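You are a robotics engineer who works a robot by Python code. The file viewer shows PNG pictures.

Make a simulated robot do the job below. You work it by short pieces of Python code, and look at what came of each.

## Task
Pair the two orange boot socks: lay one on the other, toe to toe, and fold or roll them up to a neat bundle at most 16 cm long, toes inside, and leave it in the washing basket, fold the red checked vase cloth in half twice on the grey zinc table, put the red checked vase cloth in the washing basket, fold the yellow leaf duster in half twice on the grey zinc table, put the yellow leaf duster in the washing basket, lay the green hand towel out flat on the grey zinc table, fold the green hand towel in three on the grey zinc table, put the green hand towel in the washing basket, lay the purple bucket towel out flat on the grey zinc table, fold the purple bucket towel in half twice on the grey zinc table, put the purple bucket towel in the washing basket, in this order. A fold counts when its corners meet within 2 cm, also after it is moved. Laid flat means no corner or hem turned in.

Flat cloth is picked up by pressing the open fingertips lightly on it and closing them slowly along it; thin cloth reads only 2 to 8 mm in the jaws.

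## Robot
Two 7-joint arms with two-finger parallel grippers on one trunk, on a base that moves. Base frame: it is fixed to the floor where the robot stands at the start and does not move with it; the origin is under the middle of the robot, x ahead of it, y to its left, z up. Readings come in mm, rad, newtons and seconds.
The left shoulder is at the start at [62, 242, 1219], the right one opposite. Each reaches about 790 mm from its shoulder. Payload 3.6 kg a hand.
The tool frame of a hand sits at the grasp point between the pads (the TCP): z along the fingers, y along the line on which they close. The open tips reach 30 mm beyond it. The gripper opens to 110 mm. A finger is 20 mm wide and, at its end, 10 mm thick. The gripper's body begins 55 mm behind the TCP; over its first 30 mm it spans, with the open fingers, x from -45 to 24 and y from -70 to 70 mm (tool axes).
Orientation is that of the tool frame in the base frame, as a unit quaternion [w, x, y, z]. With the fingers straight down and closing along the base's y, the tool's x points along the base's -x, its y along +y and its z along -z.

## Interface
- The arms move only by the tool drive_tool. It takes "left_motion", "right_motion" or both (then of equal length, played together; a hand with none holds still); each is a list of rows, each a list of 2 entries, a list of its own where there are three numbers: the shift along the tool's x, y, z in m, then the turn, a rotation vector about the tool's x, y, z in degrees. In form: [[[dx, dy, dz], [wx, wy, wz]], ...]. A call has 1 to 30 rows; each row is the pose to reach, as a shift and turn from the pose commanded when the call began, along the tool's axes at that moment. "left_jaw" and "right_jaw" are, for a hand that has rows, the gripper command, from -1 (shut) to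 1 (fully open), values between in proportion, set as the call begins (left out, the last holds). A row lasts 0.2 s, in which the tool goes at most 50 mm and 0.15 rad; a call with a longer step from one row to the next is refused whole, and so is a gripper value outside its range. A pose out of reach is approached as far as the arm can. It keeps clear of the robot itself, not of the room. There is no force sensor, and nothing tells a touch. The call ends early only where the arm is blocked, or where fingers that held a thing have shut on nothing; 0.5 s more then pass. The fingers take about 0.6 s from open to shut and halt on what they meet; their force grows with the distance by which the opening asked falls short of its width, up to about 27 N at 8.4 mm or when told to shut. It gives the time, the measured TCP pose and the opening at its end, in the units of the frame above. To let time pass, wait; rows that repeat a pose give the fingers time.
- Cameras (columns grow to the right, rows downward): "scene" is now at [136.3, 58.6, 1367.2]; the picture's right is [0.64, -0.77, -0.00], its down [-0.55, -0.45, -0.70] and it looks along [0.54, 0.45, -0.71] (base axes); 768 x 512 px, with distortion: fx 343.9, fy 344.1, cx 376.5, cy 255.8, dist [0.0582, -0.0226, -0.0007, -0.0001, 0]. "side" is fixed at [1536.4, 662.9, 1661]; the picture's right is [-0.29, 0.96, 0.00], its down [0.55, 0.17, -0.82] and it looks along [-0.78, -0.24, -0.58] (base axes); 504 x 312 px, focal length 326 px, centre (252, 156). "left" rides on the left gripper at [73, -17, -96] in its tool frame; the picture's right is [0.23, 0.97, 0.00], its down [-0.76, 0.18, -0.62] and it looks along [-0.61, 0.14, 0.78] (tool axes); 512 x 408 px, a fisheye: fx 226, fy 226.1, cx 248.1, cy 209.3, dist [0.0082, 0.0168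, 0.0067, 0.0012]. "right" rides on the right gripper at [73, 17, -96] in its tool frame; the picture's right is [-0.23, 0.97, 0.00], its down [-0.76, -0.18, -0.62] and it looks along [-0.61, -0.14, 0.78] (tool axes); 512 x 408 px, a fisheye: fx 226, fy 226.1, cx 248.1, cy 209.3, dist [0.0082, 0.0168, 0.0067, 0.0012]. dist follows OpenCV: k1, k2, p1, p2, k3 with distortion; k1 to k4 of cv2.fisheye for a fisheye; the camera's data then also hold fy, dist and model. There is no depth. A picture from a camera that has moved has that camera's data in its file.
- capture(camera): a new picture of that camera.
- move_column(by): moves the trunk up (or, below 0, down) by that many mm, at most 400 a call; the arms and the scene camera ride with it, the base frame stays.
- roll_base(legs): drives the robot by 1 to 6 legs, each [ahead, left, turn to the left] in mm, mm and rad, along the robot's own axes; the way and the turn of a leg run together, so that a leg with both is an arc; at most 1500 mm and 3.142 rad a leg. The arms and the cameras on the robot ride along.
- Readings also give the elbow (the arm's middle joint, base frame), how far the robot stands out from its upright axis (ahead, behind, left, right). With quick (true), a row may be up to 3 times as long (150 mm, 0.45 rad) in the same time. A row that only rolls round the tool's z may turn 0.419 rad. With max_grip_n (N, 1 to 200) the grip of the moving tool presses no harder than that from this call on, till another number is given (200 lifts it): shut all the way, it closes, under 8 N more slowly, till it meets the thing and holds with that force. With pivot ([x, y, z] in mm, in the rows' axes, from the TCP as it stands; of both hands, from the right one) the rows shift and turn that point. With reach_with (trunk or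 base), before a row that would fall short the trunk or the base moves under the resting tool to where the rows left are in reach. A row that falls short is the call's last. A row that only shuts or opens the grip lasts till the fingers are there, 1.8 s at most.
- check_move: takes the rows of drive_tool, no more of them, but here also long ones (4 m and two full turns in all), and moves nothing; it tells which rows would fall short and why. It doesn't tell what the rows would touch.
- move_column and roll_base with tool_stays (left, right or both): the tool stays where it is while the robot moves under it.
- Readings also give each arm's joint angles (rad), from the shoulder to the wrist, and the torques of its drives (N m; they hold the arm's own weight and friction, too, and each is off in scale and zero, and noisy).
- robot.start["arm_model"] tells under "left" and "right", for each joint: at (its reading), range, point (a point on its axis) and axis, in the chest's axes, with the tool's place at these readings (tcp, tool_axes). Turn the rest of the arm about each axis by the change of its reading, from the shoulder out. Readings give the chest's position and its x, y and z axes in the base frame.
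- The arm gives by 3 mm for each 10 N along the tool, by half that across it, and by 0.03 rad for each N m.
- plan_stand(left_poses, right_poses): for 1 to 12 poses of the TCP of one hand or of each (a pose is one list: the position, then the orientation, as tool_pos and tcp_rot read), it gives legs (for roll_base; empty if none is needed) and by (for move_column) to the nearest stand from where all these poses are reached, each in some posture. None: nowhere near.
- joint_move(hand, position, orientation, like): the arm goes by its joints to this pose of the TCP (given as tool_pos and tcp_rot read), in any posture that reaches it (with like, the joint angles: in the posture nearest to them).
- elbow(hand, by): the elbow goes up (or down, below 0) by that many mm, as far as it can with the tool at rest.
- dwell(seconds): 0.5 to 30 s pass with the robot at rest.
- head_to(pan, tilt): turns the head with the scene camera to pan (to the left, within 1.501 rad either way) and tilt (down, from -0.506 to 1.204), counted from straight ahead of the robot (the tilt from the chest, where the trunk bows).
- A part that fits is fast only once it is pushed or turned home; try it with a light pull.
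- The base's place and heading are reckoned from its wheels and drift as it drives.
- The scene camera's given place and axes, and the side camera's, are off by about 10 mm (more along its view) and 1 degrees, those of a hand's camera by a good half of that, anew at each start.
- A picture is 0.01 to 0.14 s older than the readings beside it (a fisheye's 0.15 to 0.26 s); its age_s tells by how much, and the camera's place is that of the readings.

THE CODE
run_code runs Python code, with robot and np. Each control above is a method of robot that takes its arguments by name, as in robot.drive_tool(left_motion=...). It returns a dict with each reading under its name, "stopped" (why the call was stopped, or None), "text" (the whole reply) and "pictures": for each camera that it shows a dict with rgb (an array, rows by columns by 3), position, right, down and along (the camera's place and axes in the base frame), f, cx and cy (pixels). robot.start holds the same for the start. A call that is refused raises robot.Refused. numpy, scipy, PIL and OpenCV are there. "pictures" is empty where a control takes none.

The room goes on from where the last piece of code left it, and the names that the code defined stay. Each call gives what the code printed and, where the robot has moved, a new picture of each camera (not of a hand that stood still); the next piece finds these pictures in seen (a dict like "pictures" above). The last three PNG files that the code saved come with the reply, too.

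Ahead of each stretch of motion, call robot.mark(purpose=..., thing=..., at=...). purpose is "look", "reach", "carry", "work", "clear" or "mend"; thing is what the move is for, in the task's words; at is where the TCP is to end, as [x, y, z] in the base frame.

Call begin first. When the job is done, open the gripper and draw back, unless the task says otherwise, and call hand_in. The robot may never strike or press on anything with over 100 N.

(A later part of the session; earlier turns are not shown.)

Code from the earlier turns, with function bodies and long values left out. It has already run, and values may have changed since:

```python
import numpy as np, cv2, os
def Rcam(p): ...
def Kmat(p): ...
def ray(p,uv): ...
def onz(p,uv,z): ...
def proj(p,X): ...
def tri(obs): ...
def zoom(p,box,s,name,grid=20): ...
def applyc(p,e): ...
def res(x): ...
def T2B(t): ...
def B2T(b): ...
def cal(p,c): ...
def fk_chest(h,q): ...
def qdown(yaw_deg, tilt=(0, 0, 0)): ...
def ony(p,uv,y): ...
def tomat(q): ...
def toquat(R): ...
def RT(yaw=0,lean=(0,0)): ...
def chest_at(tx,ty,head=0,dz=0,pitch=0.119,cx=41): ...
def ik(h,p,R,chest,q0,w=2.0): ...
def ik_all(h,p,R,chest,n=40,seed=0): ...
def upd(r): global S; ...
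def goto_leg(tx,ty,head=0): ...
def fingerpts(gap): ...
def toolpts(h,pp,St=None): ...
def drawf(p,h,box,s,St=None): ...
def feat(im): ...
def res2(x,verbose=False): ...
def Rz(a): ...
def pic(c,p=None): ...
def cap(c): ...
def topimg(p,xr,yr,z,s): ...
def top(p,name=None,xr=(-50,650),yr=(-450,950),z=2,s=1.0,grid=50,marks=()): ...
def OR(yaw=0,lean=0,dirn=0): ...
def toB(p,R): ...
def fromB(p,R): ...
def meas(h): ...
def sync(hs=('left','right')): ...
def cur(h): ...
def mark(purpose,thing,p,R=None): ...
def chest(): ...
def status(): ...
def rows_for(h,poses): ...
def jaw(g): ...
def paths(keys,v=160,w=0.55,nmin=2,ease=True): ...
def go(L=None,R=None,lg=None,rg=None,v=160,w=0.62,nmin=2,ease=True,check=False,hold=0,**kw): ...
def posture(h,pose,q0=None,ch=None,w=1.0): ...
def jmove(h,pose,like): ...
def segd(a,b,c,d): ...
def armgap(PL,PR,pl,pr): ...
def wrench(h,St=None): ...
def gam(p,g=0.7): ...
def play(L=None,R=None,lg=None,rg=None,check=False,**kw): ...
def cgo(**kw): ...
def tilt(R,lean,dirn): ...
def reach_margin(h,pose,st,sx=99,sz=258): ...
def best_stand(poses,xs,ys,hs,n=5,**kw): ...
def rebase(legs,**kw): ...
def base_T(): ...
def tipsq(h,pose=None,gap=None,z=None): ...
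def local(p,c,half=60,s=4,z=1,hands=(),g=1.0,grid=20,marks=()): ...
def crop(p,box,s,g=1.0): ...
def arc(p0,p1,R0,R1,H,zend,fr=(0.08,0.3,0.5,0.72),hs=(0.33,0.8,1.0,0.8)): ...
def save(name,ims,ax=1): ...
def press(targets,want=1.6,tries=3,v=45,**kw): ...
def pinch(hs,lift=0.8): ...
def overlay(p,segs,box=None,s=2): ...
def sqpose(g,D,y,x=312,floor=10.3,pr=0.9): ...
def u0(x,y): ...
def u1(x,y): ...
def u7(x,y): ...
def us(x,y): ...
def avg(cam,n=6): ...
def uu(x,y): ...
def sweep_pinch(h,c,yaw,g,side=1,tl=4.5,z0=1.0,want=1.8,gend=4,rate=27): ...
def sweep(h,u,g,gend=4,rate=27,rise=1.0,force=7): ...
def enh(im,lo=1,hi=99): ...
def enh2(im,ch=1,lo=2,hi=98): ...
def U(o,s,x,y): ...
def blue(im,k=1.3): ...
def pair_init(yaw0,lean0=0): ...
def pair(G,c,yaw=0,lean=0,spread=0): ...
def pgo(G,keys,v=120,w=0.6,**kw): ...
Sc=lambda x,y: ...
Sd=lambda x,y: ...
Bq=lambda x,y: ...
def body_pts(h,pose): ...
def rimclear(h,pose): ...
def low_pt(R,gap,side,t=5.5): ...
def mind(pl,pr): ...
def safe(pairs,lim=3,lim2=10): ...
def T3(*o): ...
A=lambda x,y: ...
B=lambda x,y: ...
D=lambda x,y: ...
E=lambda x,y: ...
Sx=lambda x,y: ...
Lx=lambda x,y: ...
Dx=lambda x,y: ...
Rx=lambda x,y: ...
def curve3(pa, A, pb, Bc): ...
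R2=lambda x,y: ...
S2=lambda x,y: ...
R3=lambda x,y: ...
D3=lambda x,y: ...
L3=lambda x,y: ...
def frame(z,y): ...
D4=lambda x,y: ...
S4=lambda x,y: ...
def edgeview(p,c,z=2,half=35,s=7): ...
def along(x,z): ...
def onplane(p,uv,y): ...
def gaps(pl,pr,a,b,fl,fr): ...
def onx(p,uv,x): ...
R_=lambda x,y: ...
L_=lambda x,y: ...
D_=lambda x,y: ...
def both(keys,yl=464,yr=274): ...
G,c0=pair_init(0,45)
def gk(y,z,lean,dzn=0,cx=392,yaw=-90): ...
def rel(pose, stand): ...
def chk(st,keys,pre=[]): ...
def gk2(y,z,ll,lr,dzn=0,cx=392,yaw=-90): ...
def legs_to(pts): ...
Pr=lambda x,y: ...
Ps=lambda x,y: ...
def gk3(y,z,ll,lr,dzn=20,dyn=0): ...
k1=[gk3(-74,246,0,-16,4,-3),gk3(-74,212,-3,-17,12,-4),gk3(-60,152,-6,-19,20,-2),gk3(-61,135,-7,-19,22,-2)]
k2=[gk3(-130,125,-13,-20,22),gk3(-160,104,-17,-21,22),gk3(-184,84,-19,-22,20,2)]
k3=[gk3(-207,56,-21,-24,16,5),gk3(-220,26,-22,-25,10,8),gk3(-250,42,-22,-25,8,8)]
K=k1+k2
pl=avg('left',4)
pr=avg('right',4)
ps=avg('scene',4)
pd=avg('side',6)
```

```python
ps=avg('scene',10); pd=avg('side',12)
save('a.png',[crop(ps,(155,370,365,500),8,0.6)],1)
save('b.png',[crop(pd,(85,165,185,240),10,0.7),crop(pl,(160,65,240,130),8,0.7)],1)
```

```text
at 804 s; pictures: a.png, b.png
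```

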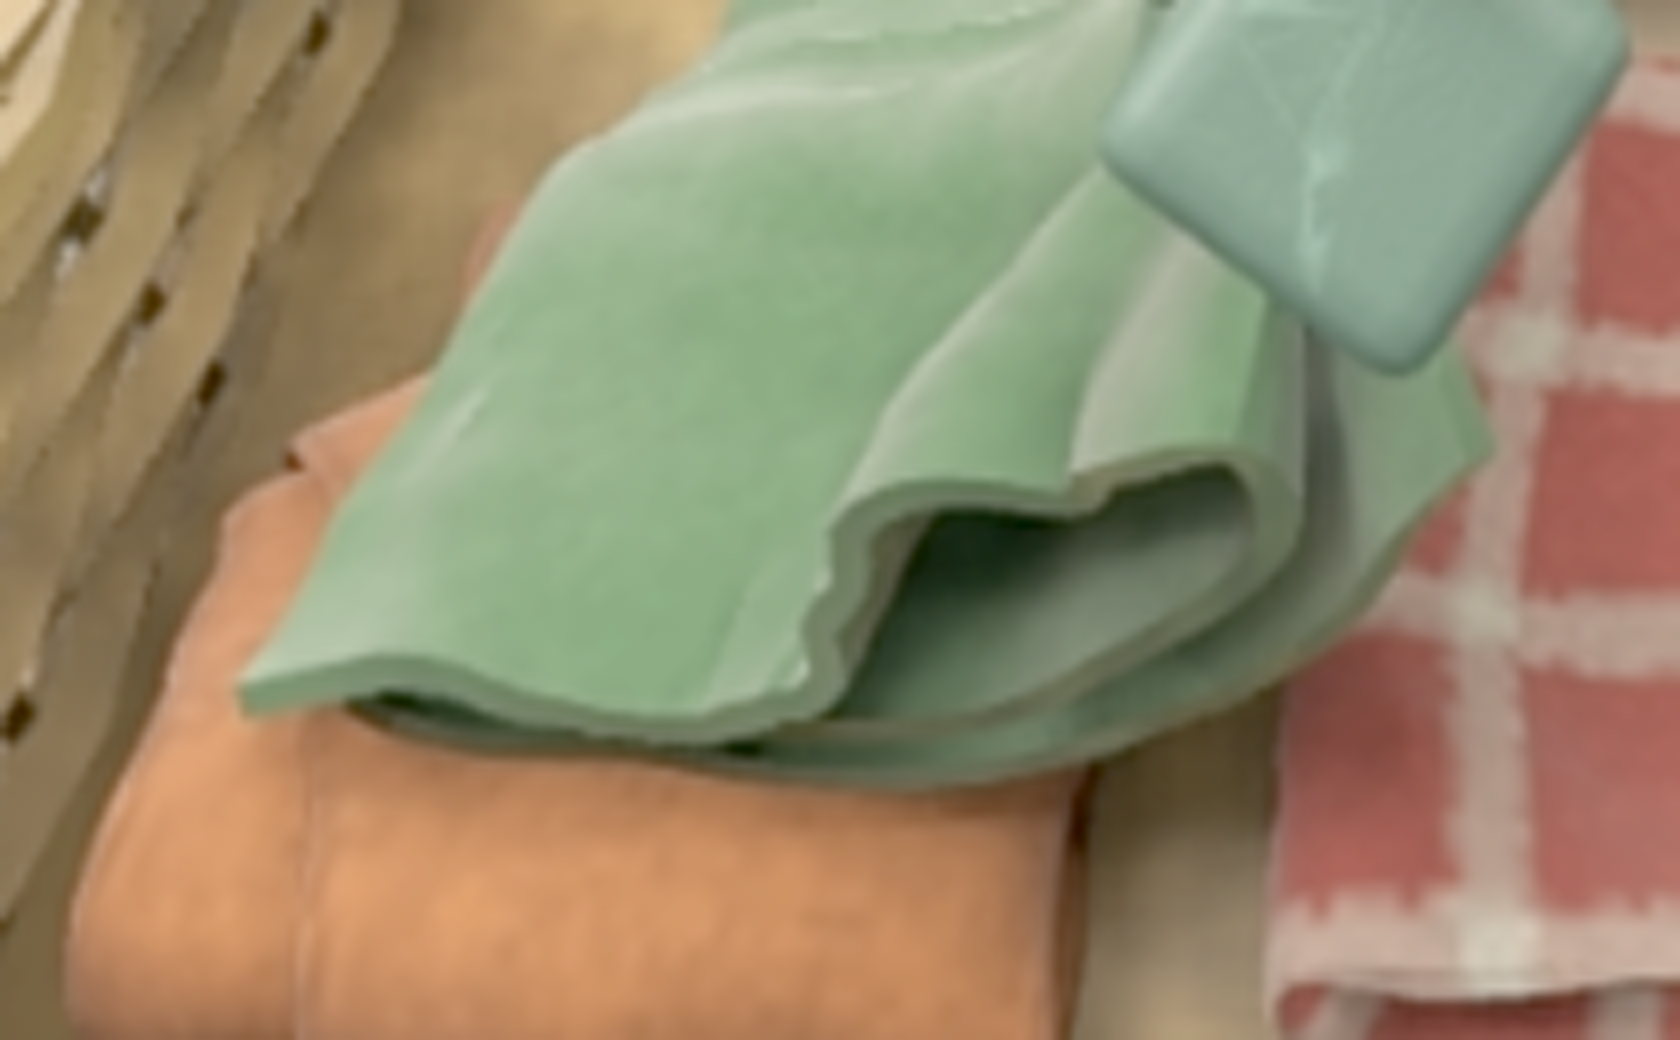

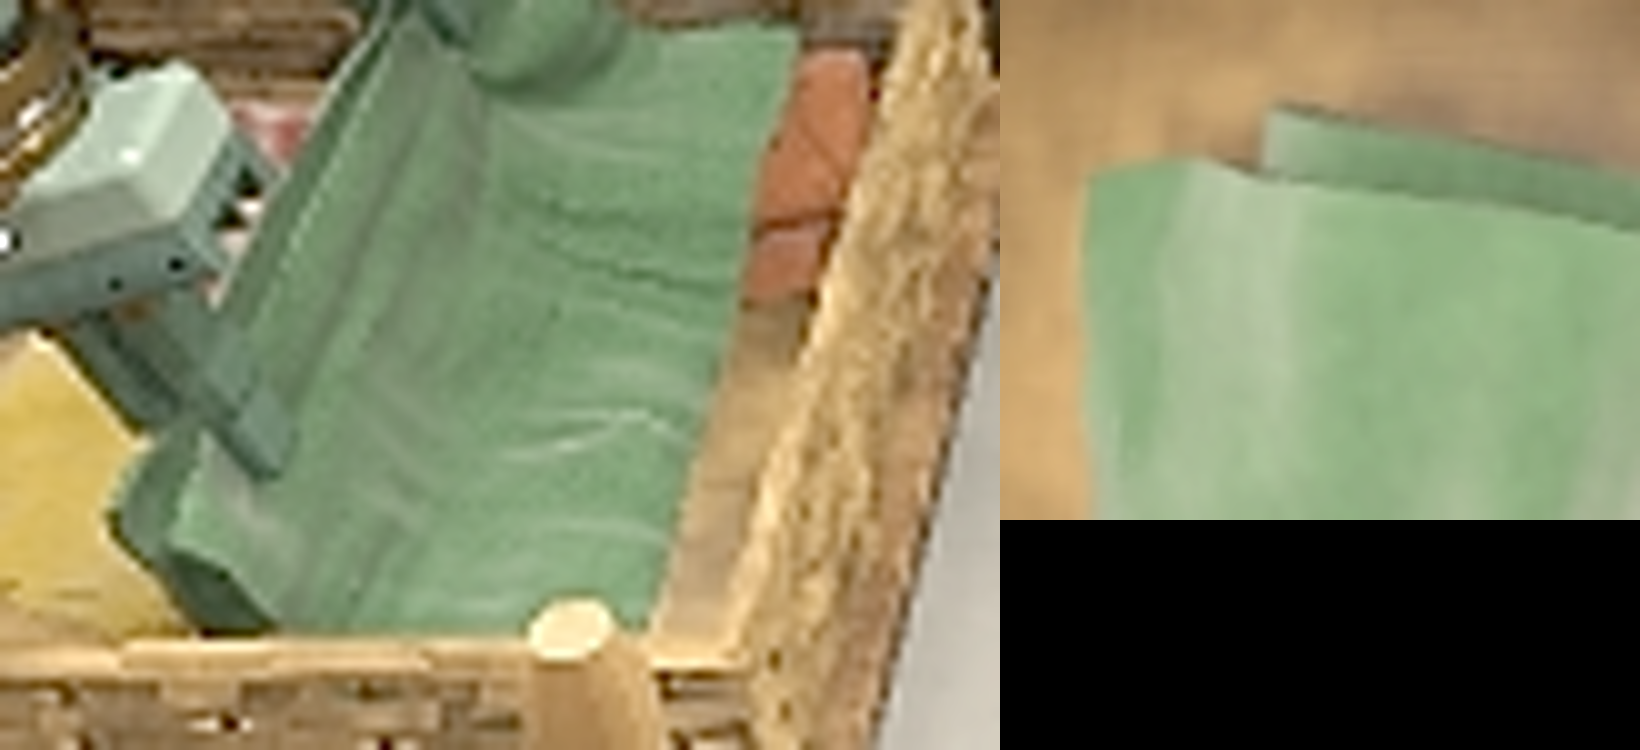

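```python
def gc(y,z,ll,lr,dzn=0,dyn=0,cx=392,yaw=90):
    l=pair(G,(cx,y,z),yaw,ll,0)[0]; r=pair(G,(cx,y,z),yaw,lr,0)[1]; return (l[0]+[0,dyn,dzn],l[1]),r
keysC=[gc(-62,250,5,18),gc(-58,160,8,20,20),gc(-130,135,10,20,22),gc(-190,95,14,20,20),gc(-240,28,16,22,8,8),gc(-268,44,16,22,8,8)]
best=[]
for bx in range(-130,-59,10):
  for by in range(-330,-199,10):
    if np.hypot(bx,by)<245: continue
    for hd in range(-6,26,2):
      m=min(min(reach_margin('left',k[0],(bx,by,hd)),reach_margin('right',k[1],(bx,by,hd))) for k in keysC)
      best.append((round(float(m),1),bx,by,hd))
best.sort(reverse=True); print(best[:10]); 
for hd in (0,4,8,12):
    st=(-86,-244,hd); print(st,[(round(reach_margin('left',k[0],st)),round(reach_margin('right',k[1],st))) for k in keysC])
print(safe(keysC))
pre=[gk3(-120,170,-8,-18,12),gk2(-130,250,0,-10),gk2(-190,252,4,0,0,385,-45),gk2(-190,252,8,8,0,385,0),gk2(-170,252,5,12,0,385,45)]
for hd in (0,6,10):
    st=(-86,-244,hd)
    chk(st,keysC,pre)
```

```text
[(17.7, -60, -310, 18), (15.8, -60, -300, 16), (15.7, -60, -260, 10), (15.5, -60, -320, 20), (15.2, -60, -270, 12), (13.8, -60, -290, 14), (13.3, -60, -250, 8), (13.0, -70, -320, 20), (12.8, -60, -330, 22), (12.8, -60, -330, 20)]
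(-86, -244, 0) [(118, -36), (83, -11), (104, 33), (134, 65), (105, 88), (74, 97)]
(-86, -244, 4) [(133, -19), (100, -4), (121, 51), (130, 83), (75, 106), (44, 115)]
(-86, -244, 8) [(148, -2), (117, 24), (138, 69), (101, 102), (46, 124), (15, 133)]
(-86, -244, 12) [(163, 15), (133, 42), (154, 87), (72, 120), (16, 142), (-15, 150)]
[(245, 329), (263, 356)] [(258, 311), (250, 343)] 100
[(176, 255), (191, 284)] [(169, 218), (157, 250)] 100
[(None, 230), (166, 259)] [(None, 193), (132, 225)] 100
[(None, 182), (119, 212)] [(None, 153), (92, 185)] 100
[(None, 100), (38, 131)] [(None, 83), (22, 115)] 100
[(66, 116), (54, 147)] [(6, 99), (38, 131)] 100
True
(-86, -244, 0) left hand would fall short: row 6 (row 6: joint 5 at its end (1 is at the shoulder); short by 33.0 mm and 0.611 rad; the last pose is in reach with the trunk moved by -150.0 mm; with reach_with the robot looks for a place from which the rows are in reach)
right hand would fall short: row 6, 7 (row 6: joint 2 at its end (1 is at the shoulder); short by 37.0 mm and 0.175 rad; another posture of the arm reaches the last pose; with reach_with the robot looks for a place from which the rows are in reach)
(-86, -244, 6) left hand would fall short: row 6 (row 6: joint 5 at its end (1 is at the shoulder); short by 2.0 mm and 0.471 rad; the last pose is in reach with the trunk moved by -150.0 mm; with reach_with the robot looks for a place from which the rows are in reach)
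(-86, -244, 10) left hand would fall short: row 6 (row 6: joint 5 at its end (1 is at the shoulder); short by 15.0 mm and 0.297 rad; the last pose is in reach with the trunk moved by -150.0 mm; with reach_with the robot looks for a place from which the rows are in reach)
at 804 s; pictures: scene, side
```

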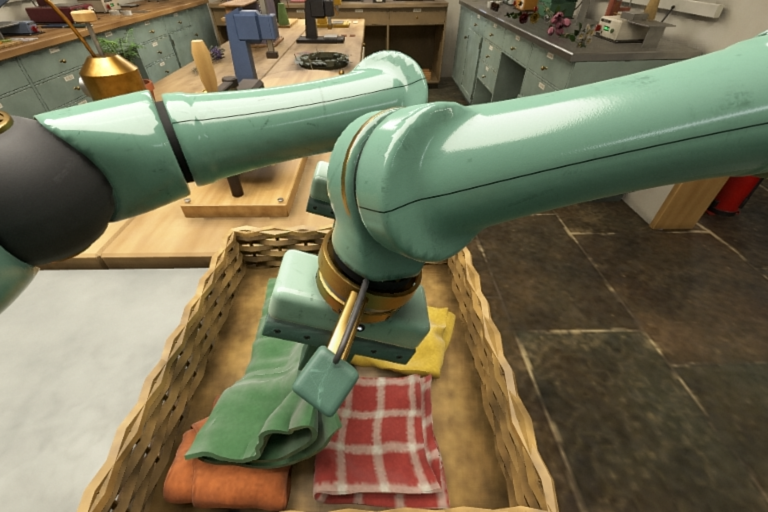

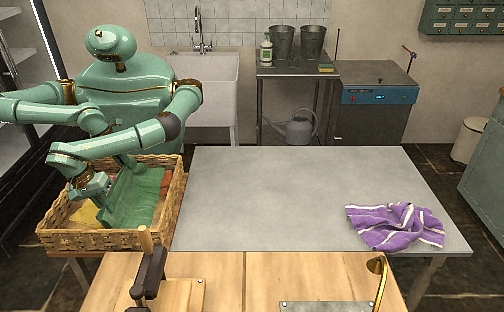

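```python
pre=[gk3(-125,160,-10,-18,16),gk2(-150,200,-4,-10,2,386),gk2(-190,202,0,0,0,382,-45),gk2(-194,202,0,0,0,382,0),gk2(-190,202,0,6,0,382,45)]
for hd,by,bx in ((0,-244,-86),(5,-244,-86),(8,-244,-86)):
  for ll,lr in ((0,22),(-6,26)):
    keysC=[gc(-130,200,ll,14,0,0,386),gc(-66,175,ll,lr,14),gc(-62,160,ll+2,lr,20),gc(-130,135,8,22,22),gc(-190,95,14,20,20),gc(-240,28,16,22,8,8),gc(-268,44,16,22,8,8)]
    st=(bx,by,hd); P=[(rel(k[0],st),rel(k[1],st)) for k in pre[2:]+keysC]; P=pre[:2]+P
    print(st,ll,lr,go(L=[p[0] for p in P],R=[p[1] for p in P],check=True)[:30])
```

```text
(-86, -244, 0) 0 22 every row is in reach
(-86, -244, 0) -6 26 every row is in reach
(-86, -244, 5) 0 22 every row is in reach
(-86, -244, 5) -6 26 every row is in reach
(-86, -244, 8) 0 22 every row is in reach
(-86, -244, 8) -6 26 every row is in reach
at 804 s; pictures: scene, side
```

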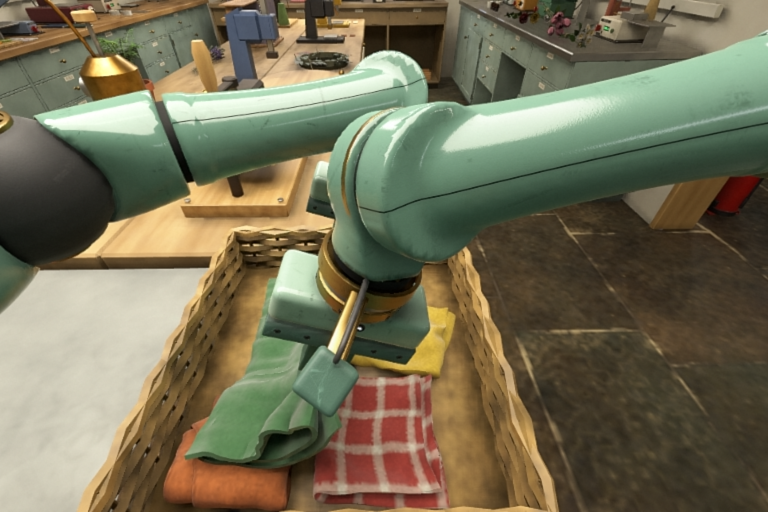

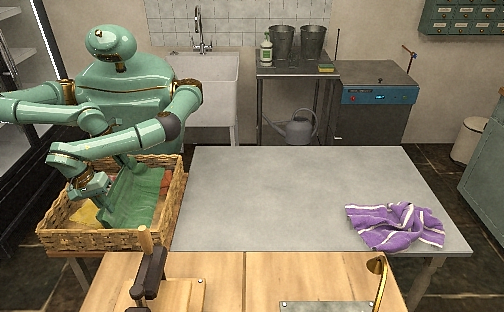

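```python
pre=[gk3(-135,135,-12,-18,18),gk3(-112,192,-6,-14,12),gk2(-170,206,-2,-6,2,383,-84),gk2(-194,206,0,0,0,382,-45),gk2(-194,206,0,0,0,382,0),gk2(-194,206,0,6,0,382,45),gc(-170,204,0,12,2,0,383,84),gc(-100,192,-2,20,12,0,388),gc(-54,160,-4,27,26,0,392)]
mark('mend','green hand towel',pre[-1][1][0],pre[-1][1][1])
print(safe(pre[-2:]))
cgo(L=[p[0] for p in pre],R=[p[1] for p in pre],v=130,w=0.6)
status()
pl=avg('left',4);pr=avg('right',4); ps=avg('scene',4); pd=avg('side',6)
save('a.png',[crop(pl,(100,20,400,260),2.8,0.7),crop(pr,(100,20,400,260),2.8,0.7)],1)
save('b.png',[crop(ps,(100,220,360,512),3,0.7),crop(pd,(90,120,200,250),7,0.7)],1)
```

```text
[(194, 287), (221, 314)] [(None, 250), (189, 282)] 100
[(175, 266), (202, 295)] [(172, 207), (147, 240)] 100
True
left tip [296.5 -53.5 185.8] err [-0.5  0.5 -0.2] rot [ 0.  -0.2 -0.1] gap 7.3 q [ 2.59  0.87 -1.96  2.2   2.67 -1.73  1.73] tau [ 9.2 -2.6  3.4 -3.   0.4  0.2  0.2] el [167. 221. 410.]
right tip [485.1 -53.3 159.5] err [-1.9  0.7 -0.5] rot [-0.2 -0.   0.3] gap 8.6 q [ 1.73 -0.4  -0.77  0.62  1.77 -1.96 -1.6 ] tau [16.4  0.8  3.4  3.7 -0.4  0.4 -0. ] el [ 287. -342.  265.]
at 814 s; pictures: scene, right, left, side, a.png, b.png
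```

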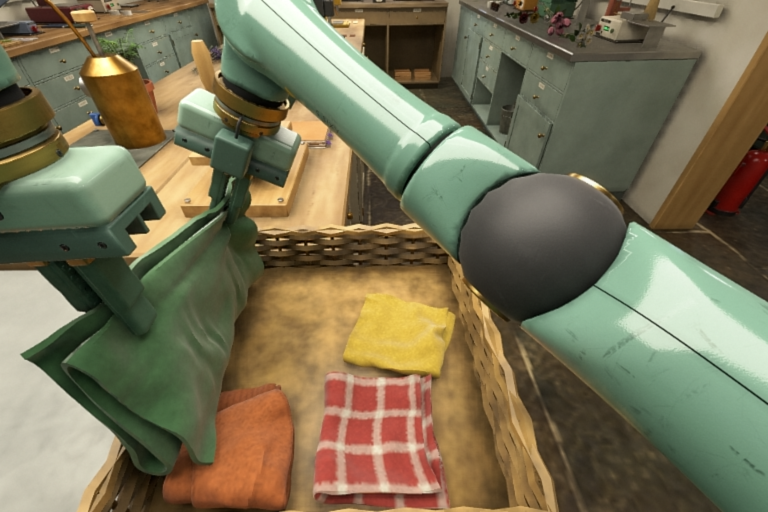

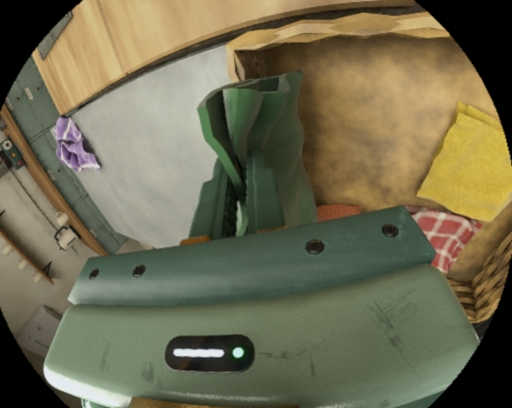

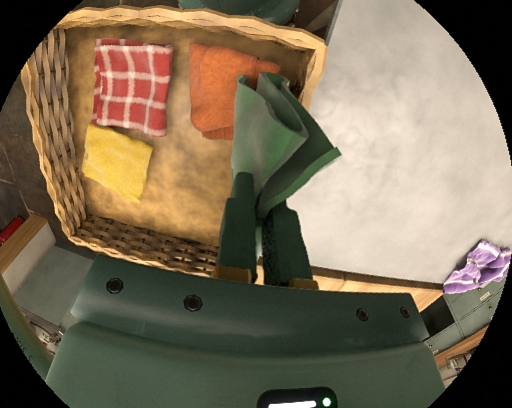

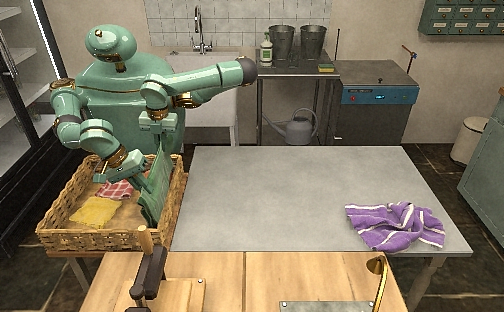

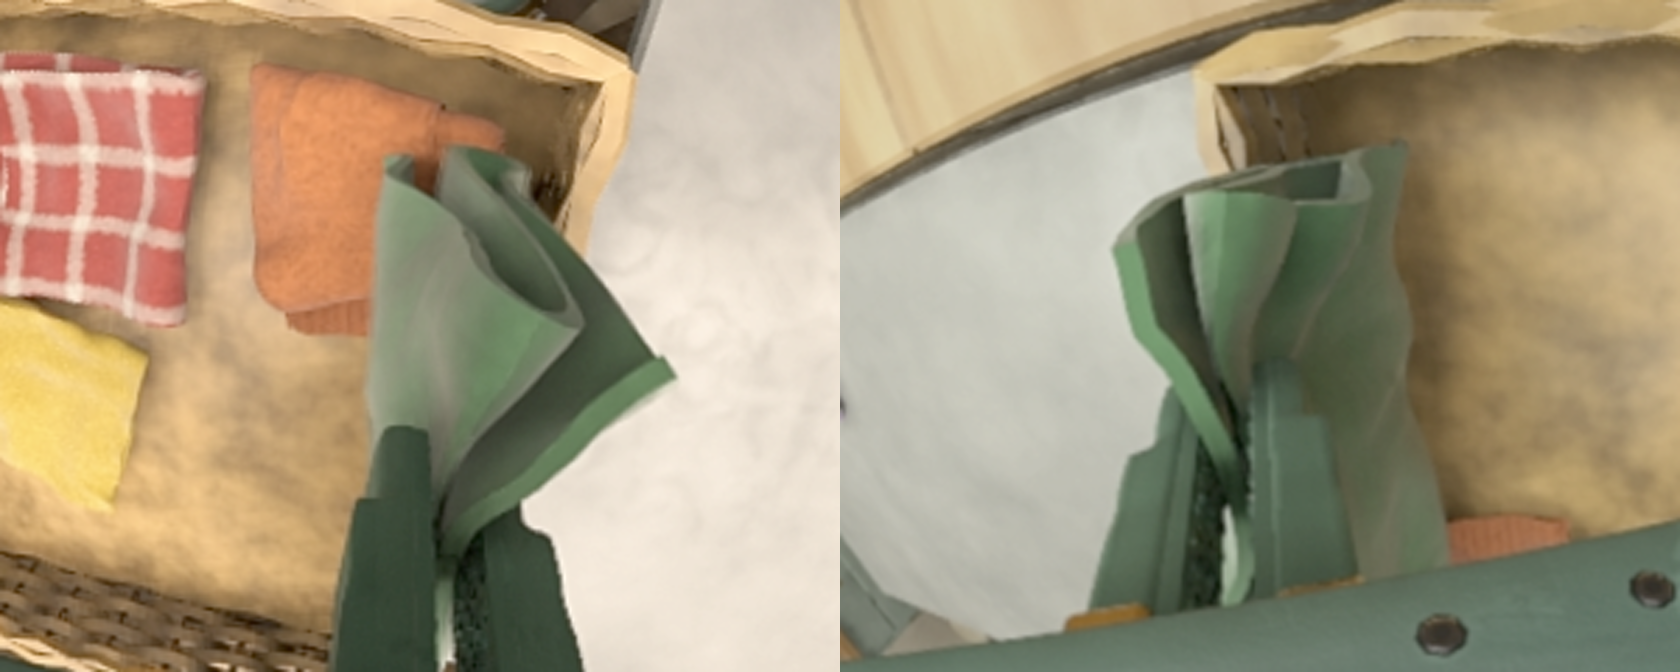

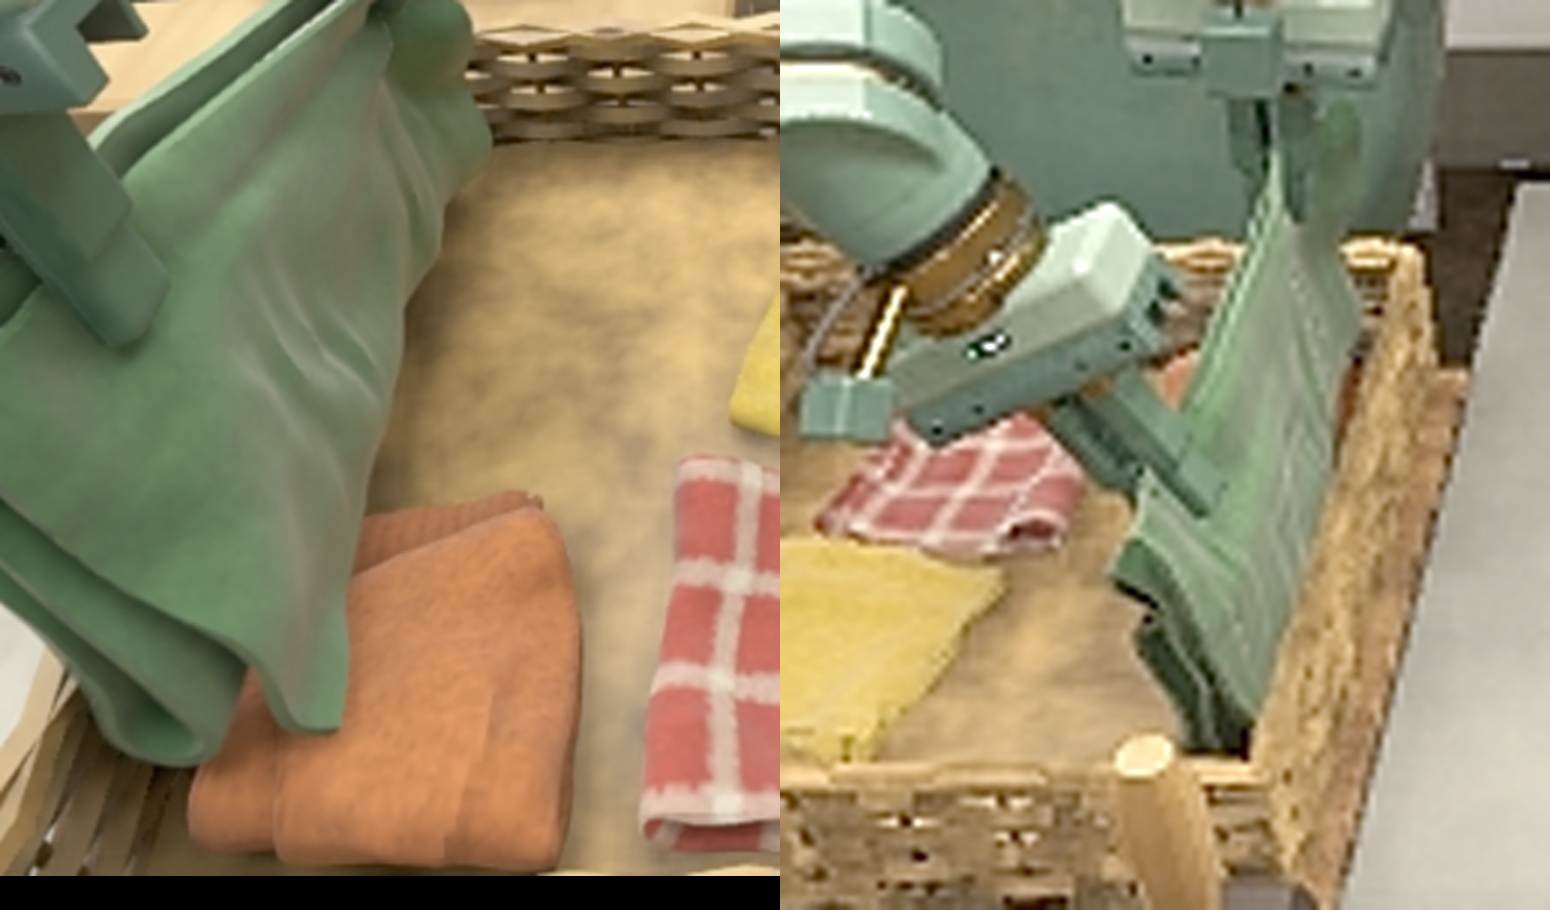

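```python
print('near flap',T3((pl,U((100,20),2.8,388,160)),(ps,U((100,220),3,337,728))),T3((pl,U((100,20),2.8,410,158)),(ps,U((100,220),3,290,728))))
print('near b',T3((pl,U((100,20),2.8,470,148)),(ps,U((100,220),3,170,765))))
print('far flap',T3((pr,U((100,20),2.8,1406-840,143)),(ps,U((100,220),3,455,185))),onz(pr,U((100,20),2.8,1406-840,143),18))
save('a.png',[crop(ps,(130,400,240,490),9,0.6),crop(pl,(225,60,305,130),8.5,0.6)],1)
```

```text
near flap (array([247.2, -91.5,  49.1]), array([0.3, 0.3])) (array([243.5, -82.7,  60.8]), array([0.3, 0.3]))
near b (array([231.6, -61.8,  76.4]), array([2.5, 2.5]))
far flap (array([519.6, -52.8,  11.7]), array([8.6, 8.6])) [[522.37563175 -63.07220281  18.        ]]
at 814 s; pictures: a.png
```

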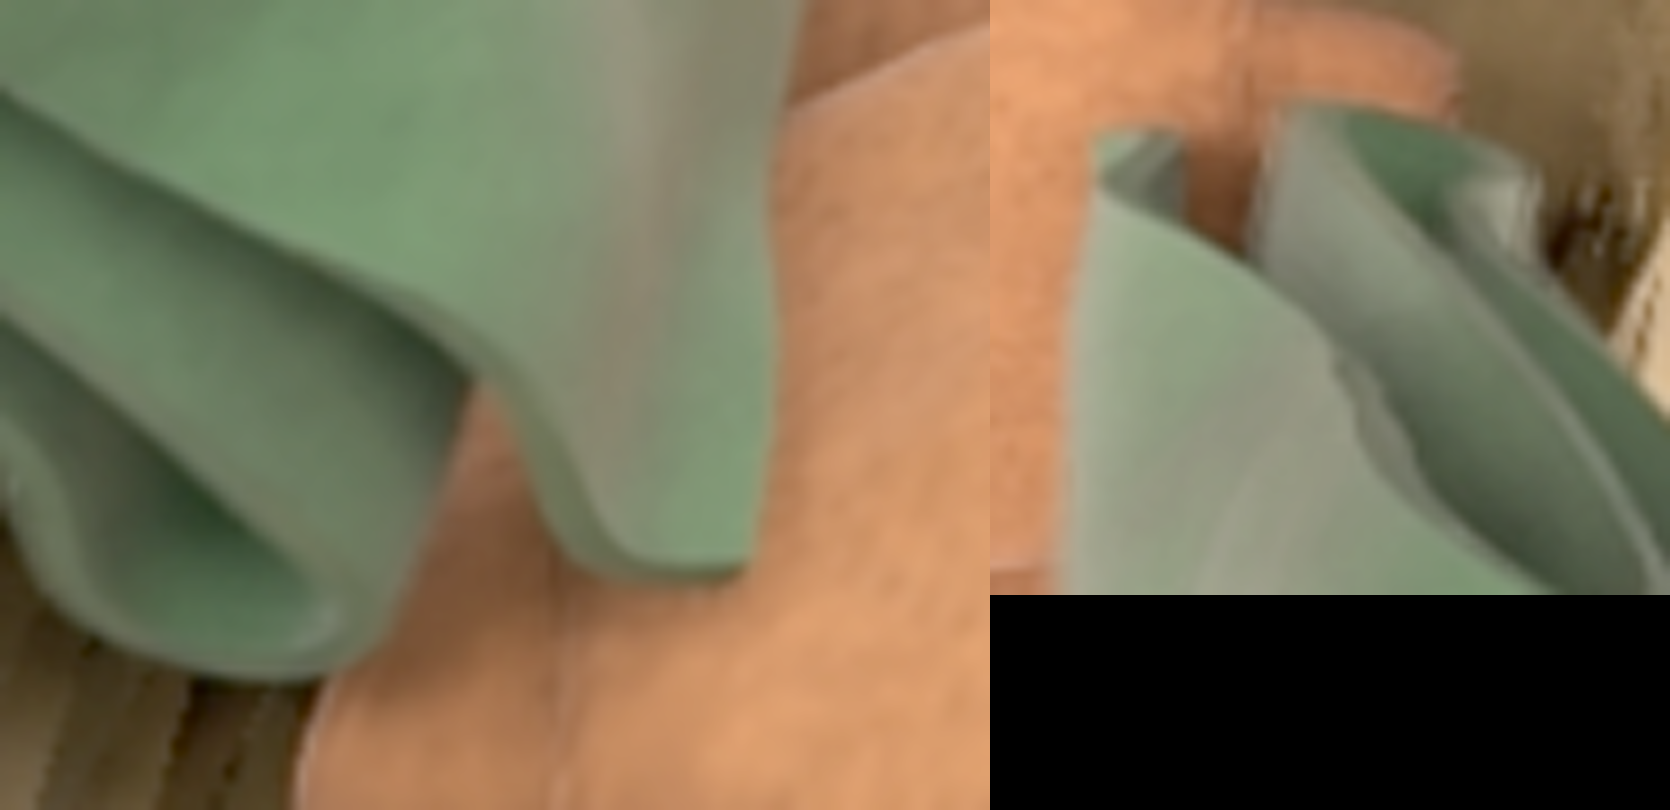

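```python
K=[gc(-68,146,-2,26,29),gc(-128,133,6,23,28),gc(-178,116,12,21,26)]
K2=[gc(-208,90,14,20,22),gc(-232,58,15,21,16,4),gc(-246,28,16,22,8,8),gc(-272,44,16,22,8,8)]
print(go(L=[p[0] for p in K+K2],R=[p[1] for p in K+K2],check=True))
mark('carry','green hand towel',K2[2][1][0],K2[2][1][1])
cgo(L=[p[0] for p in K],R=[p[1] for p in K],v=80)
status()
pl=avg('left',4);pr=avg('right',4); ps=avg('scene',6); pd=avg('side',6)
save('a.png',[crop(pl,(180,40,400,200),3.8,0.7),crop(pr,(120,30,340,190),3.8,0.7)],1)
save('b.png',[crop(ps,(155,370,365,500),5,0.6),crop(pd,(85,165,185,240),6,0.7)],1)
```

```text
every row is in reach
left tip [ 296.5 -177.3  141.7] err [-0.5  0.7 -0.3] rot [-0.4 -0.3  0.3] gap 7.3 q [ 2.52  0.23 -1.97  1.99  2.66 -1.63  1.98] tau [10.4  2.5  3.5 -2.9  0.4  0.1  0.1] el [245.  46. 457.]
right tip [ 485.7 -177.2  116.6] err [-1.3  0.8  0.6] rot [0.  0.1 0.2] gap 8.6 q [ 1.52 -0.04 -0.85  1.16  1.98 -2.22 -1.34] tau [17.  -1.2  5.9  2.4 -0.6  0.2 -0.1] el [ 313. -450.  196.]
at 820 s; pictures: scene, right, left, side, a.png, b.png
```

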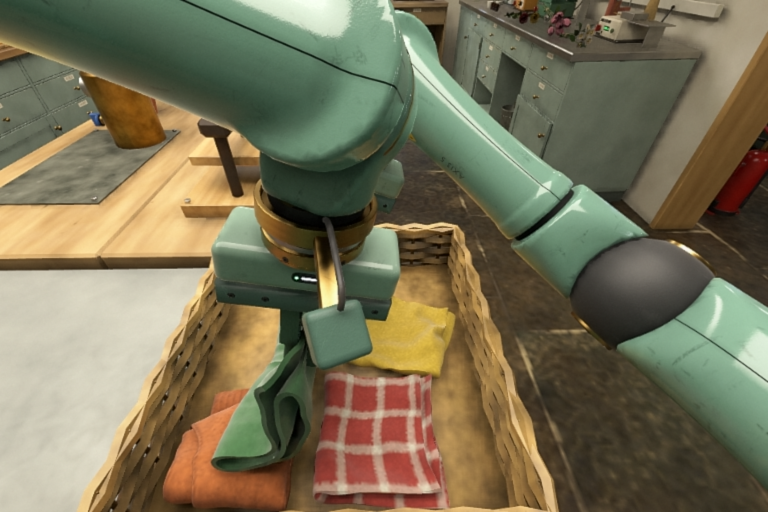

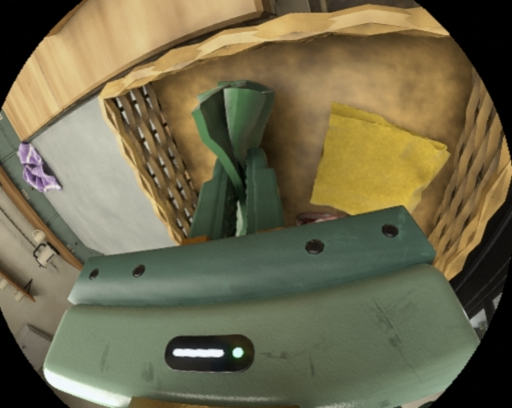

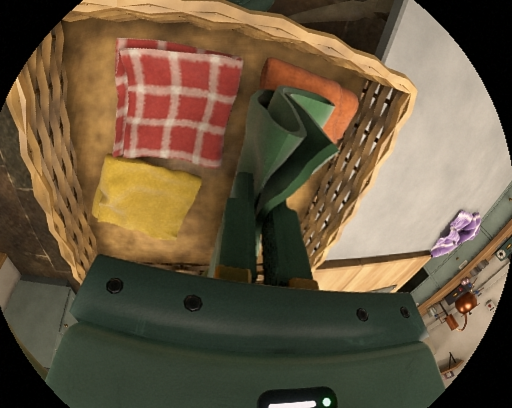

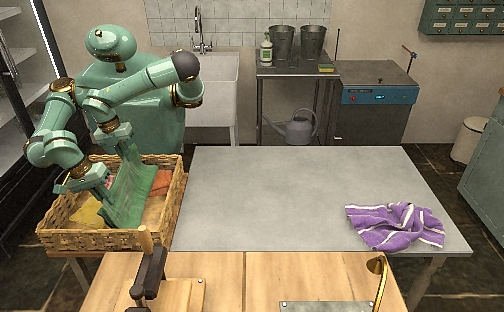

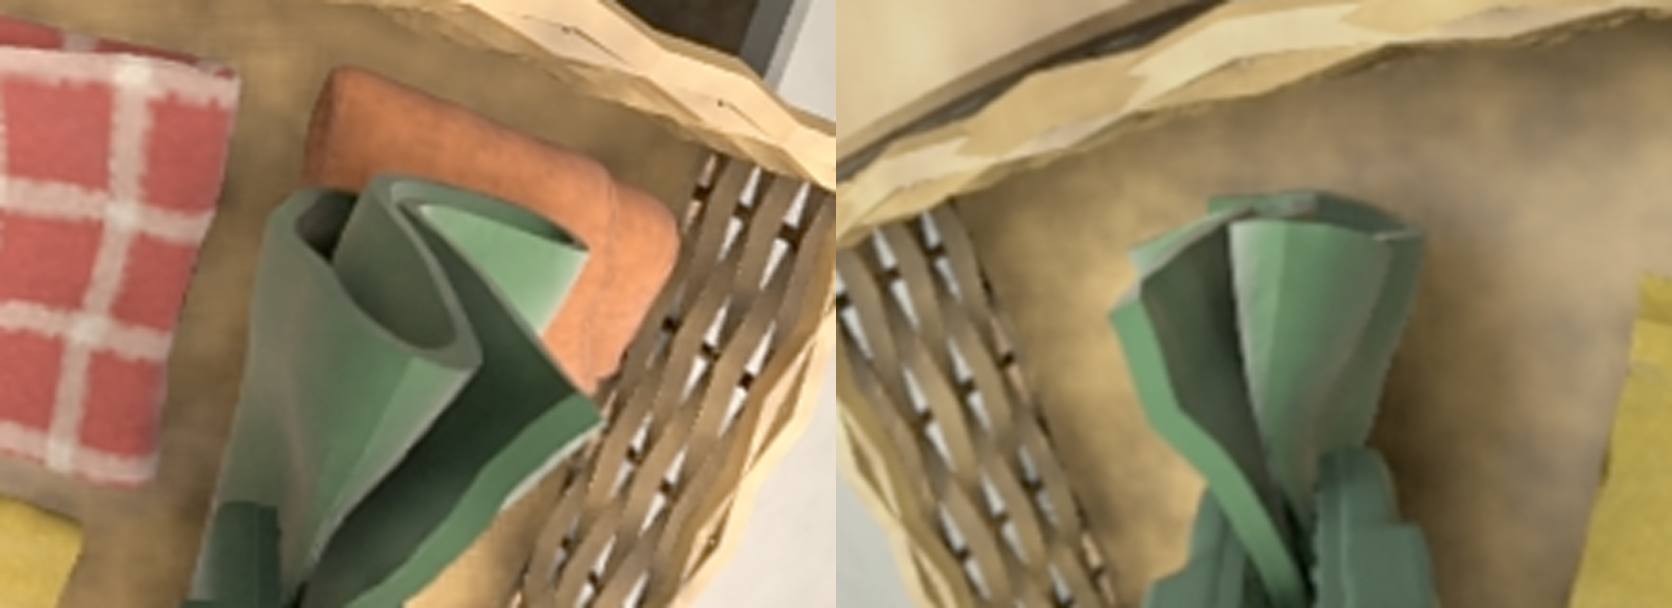

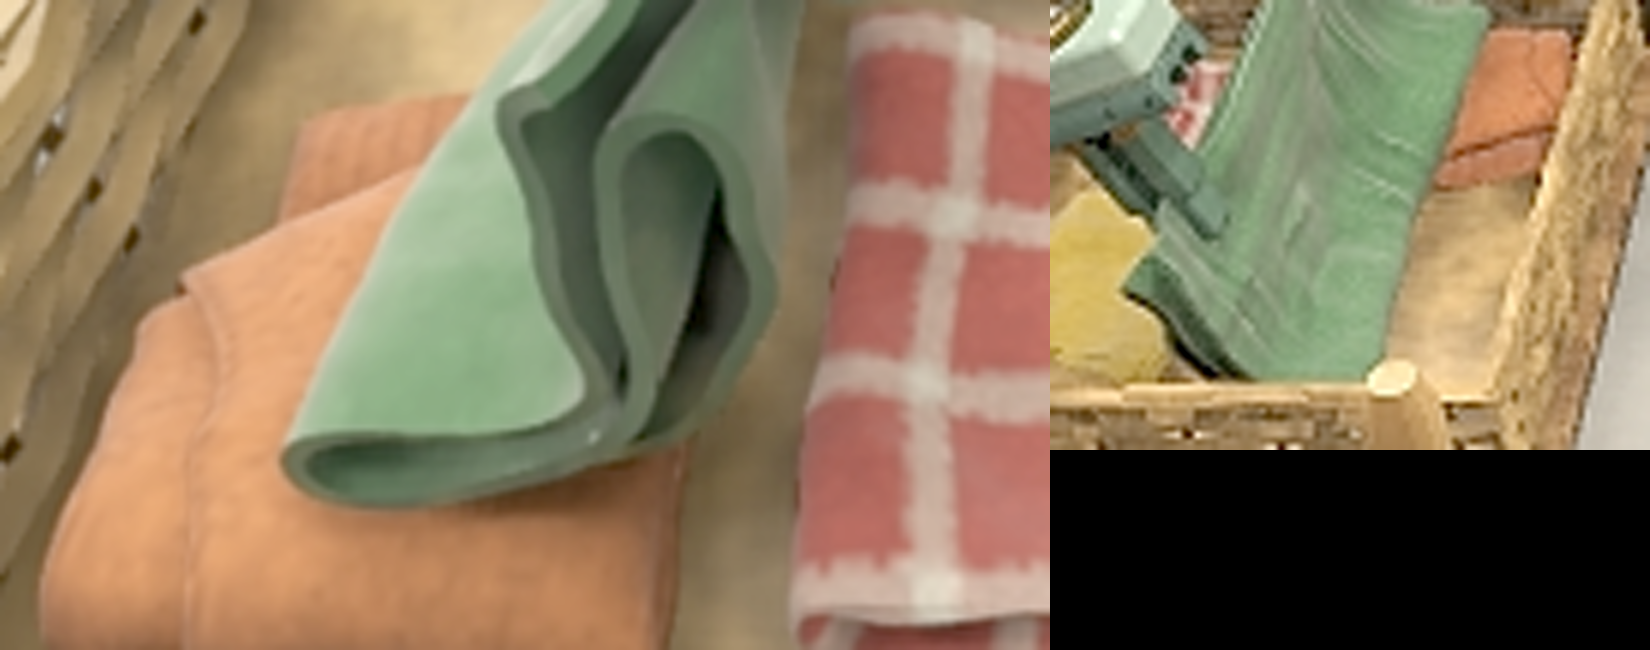

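```python
Pr=lambda x,y:U((120,30),3.8,x-836,y)
print('far flap',onz(pr,Pr(1210,200),12).round(1),'far b',[onz(pr,Pr(1130,250),z)[0].round(1) for z in (18,24,30)])
print('b side',[onz(pd,U((85,165),6,1385-1050,360),z)[0].round(1) for z in (12,18,24)])
print('near b',T3((pl,U((180,40),3.8,588,250)),(ps,U((155,370),5,282,462))))
save('a.png',[crop(pr,(185,70,285,120),16,0.6)],1)
save('b.png',[crop(ps,(205,420,320,480),14,0.45)],1)
save('c.png',[crop(pl,(240,75,345,125),15,0.5)],1)
```

```text
far flap [[ 528.3 -118.9   12. ]] far b [array([520.1, -92.6,  18. ]), array([521. , -96.9,  24. ]), array([ 521.9, -101.1,   30. ])]
b side [array([ 482.9, -106.2,   12. ]), array([ 488.4, -103.5,   18. ]), array([ 494. , -100.7,   24. ])]
near b (array([242.5, -96.5,  65.7]), array([1.4, 1.4]))
at 820 s; pictures: a.png, b.png, c.png
```

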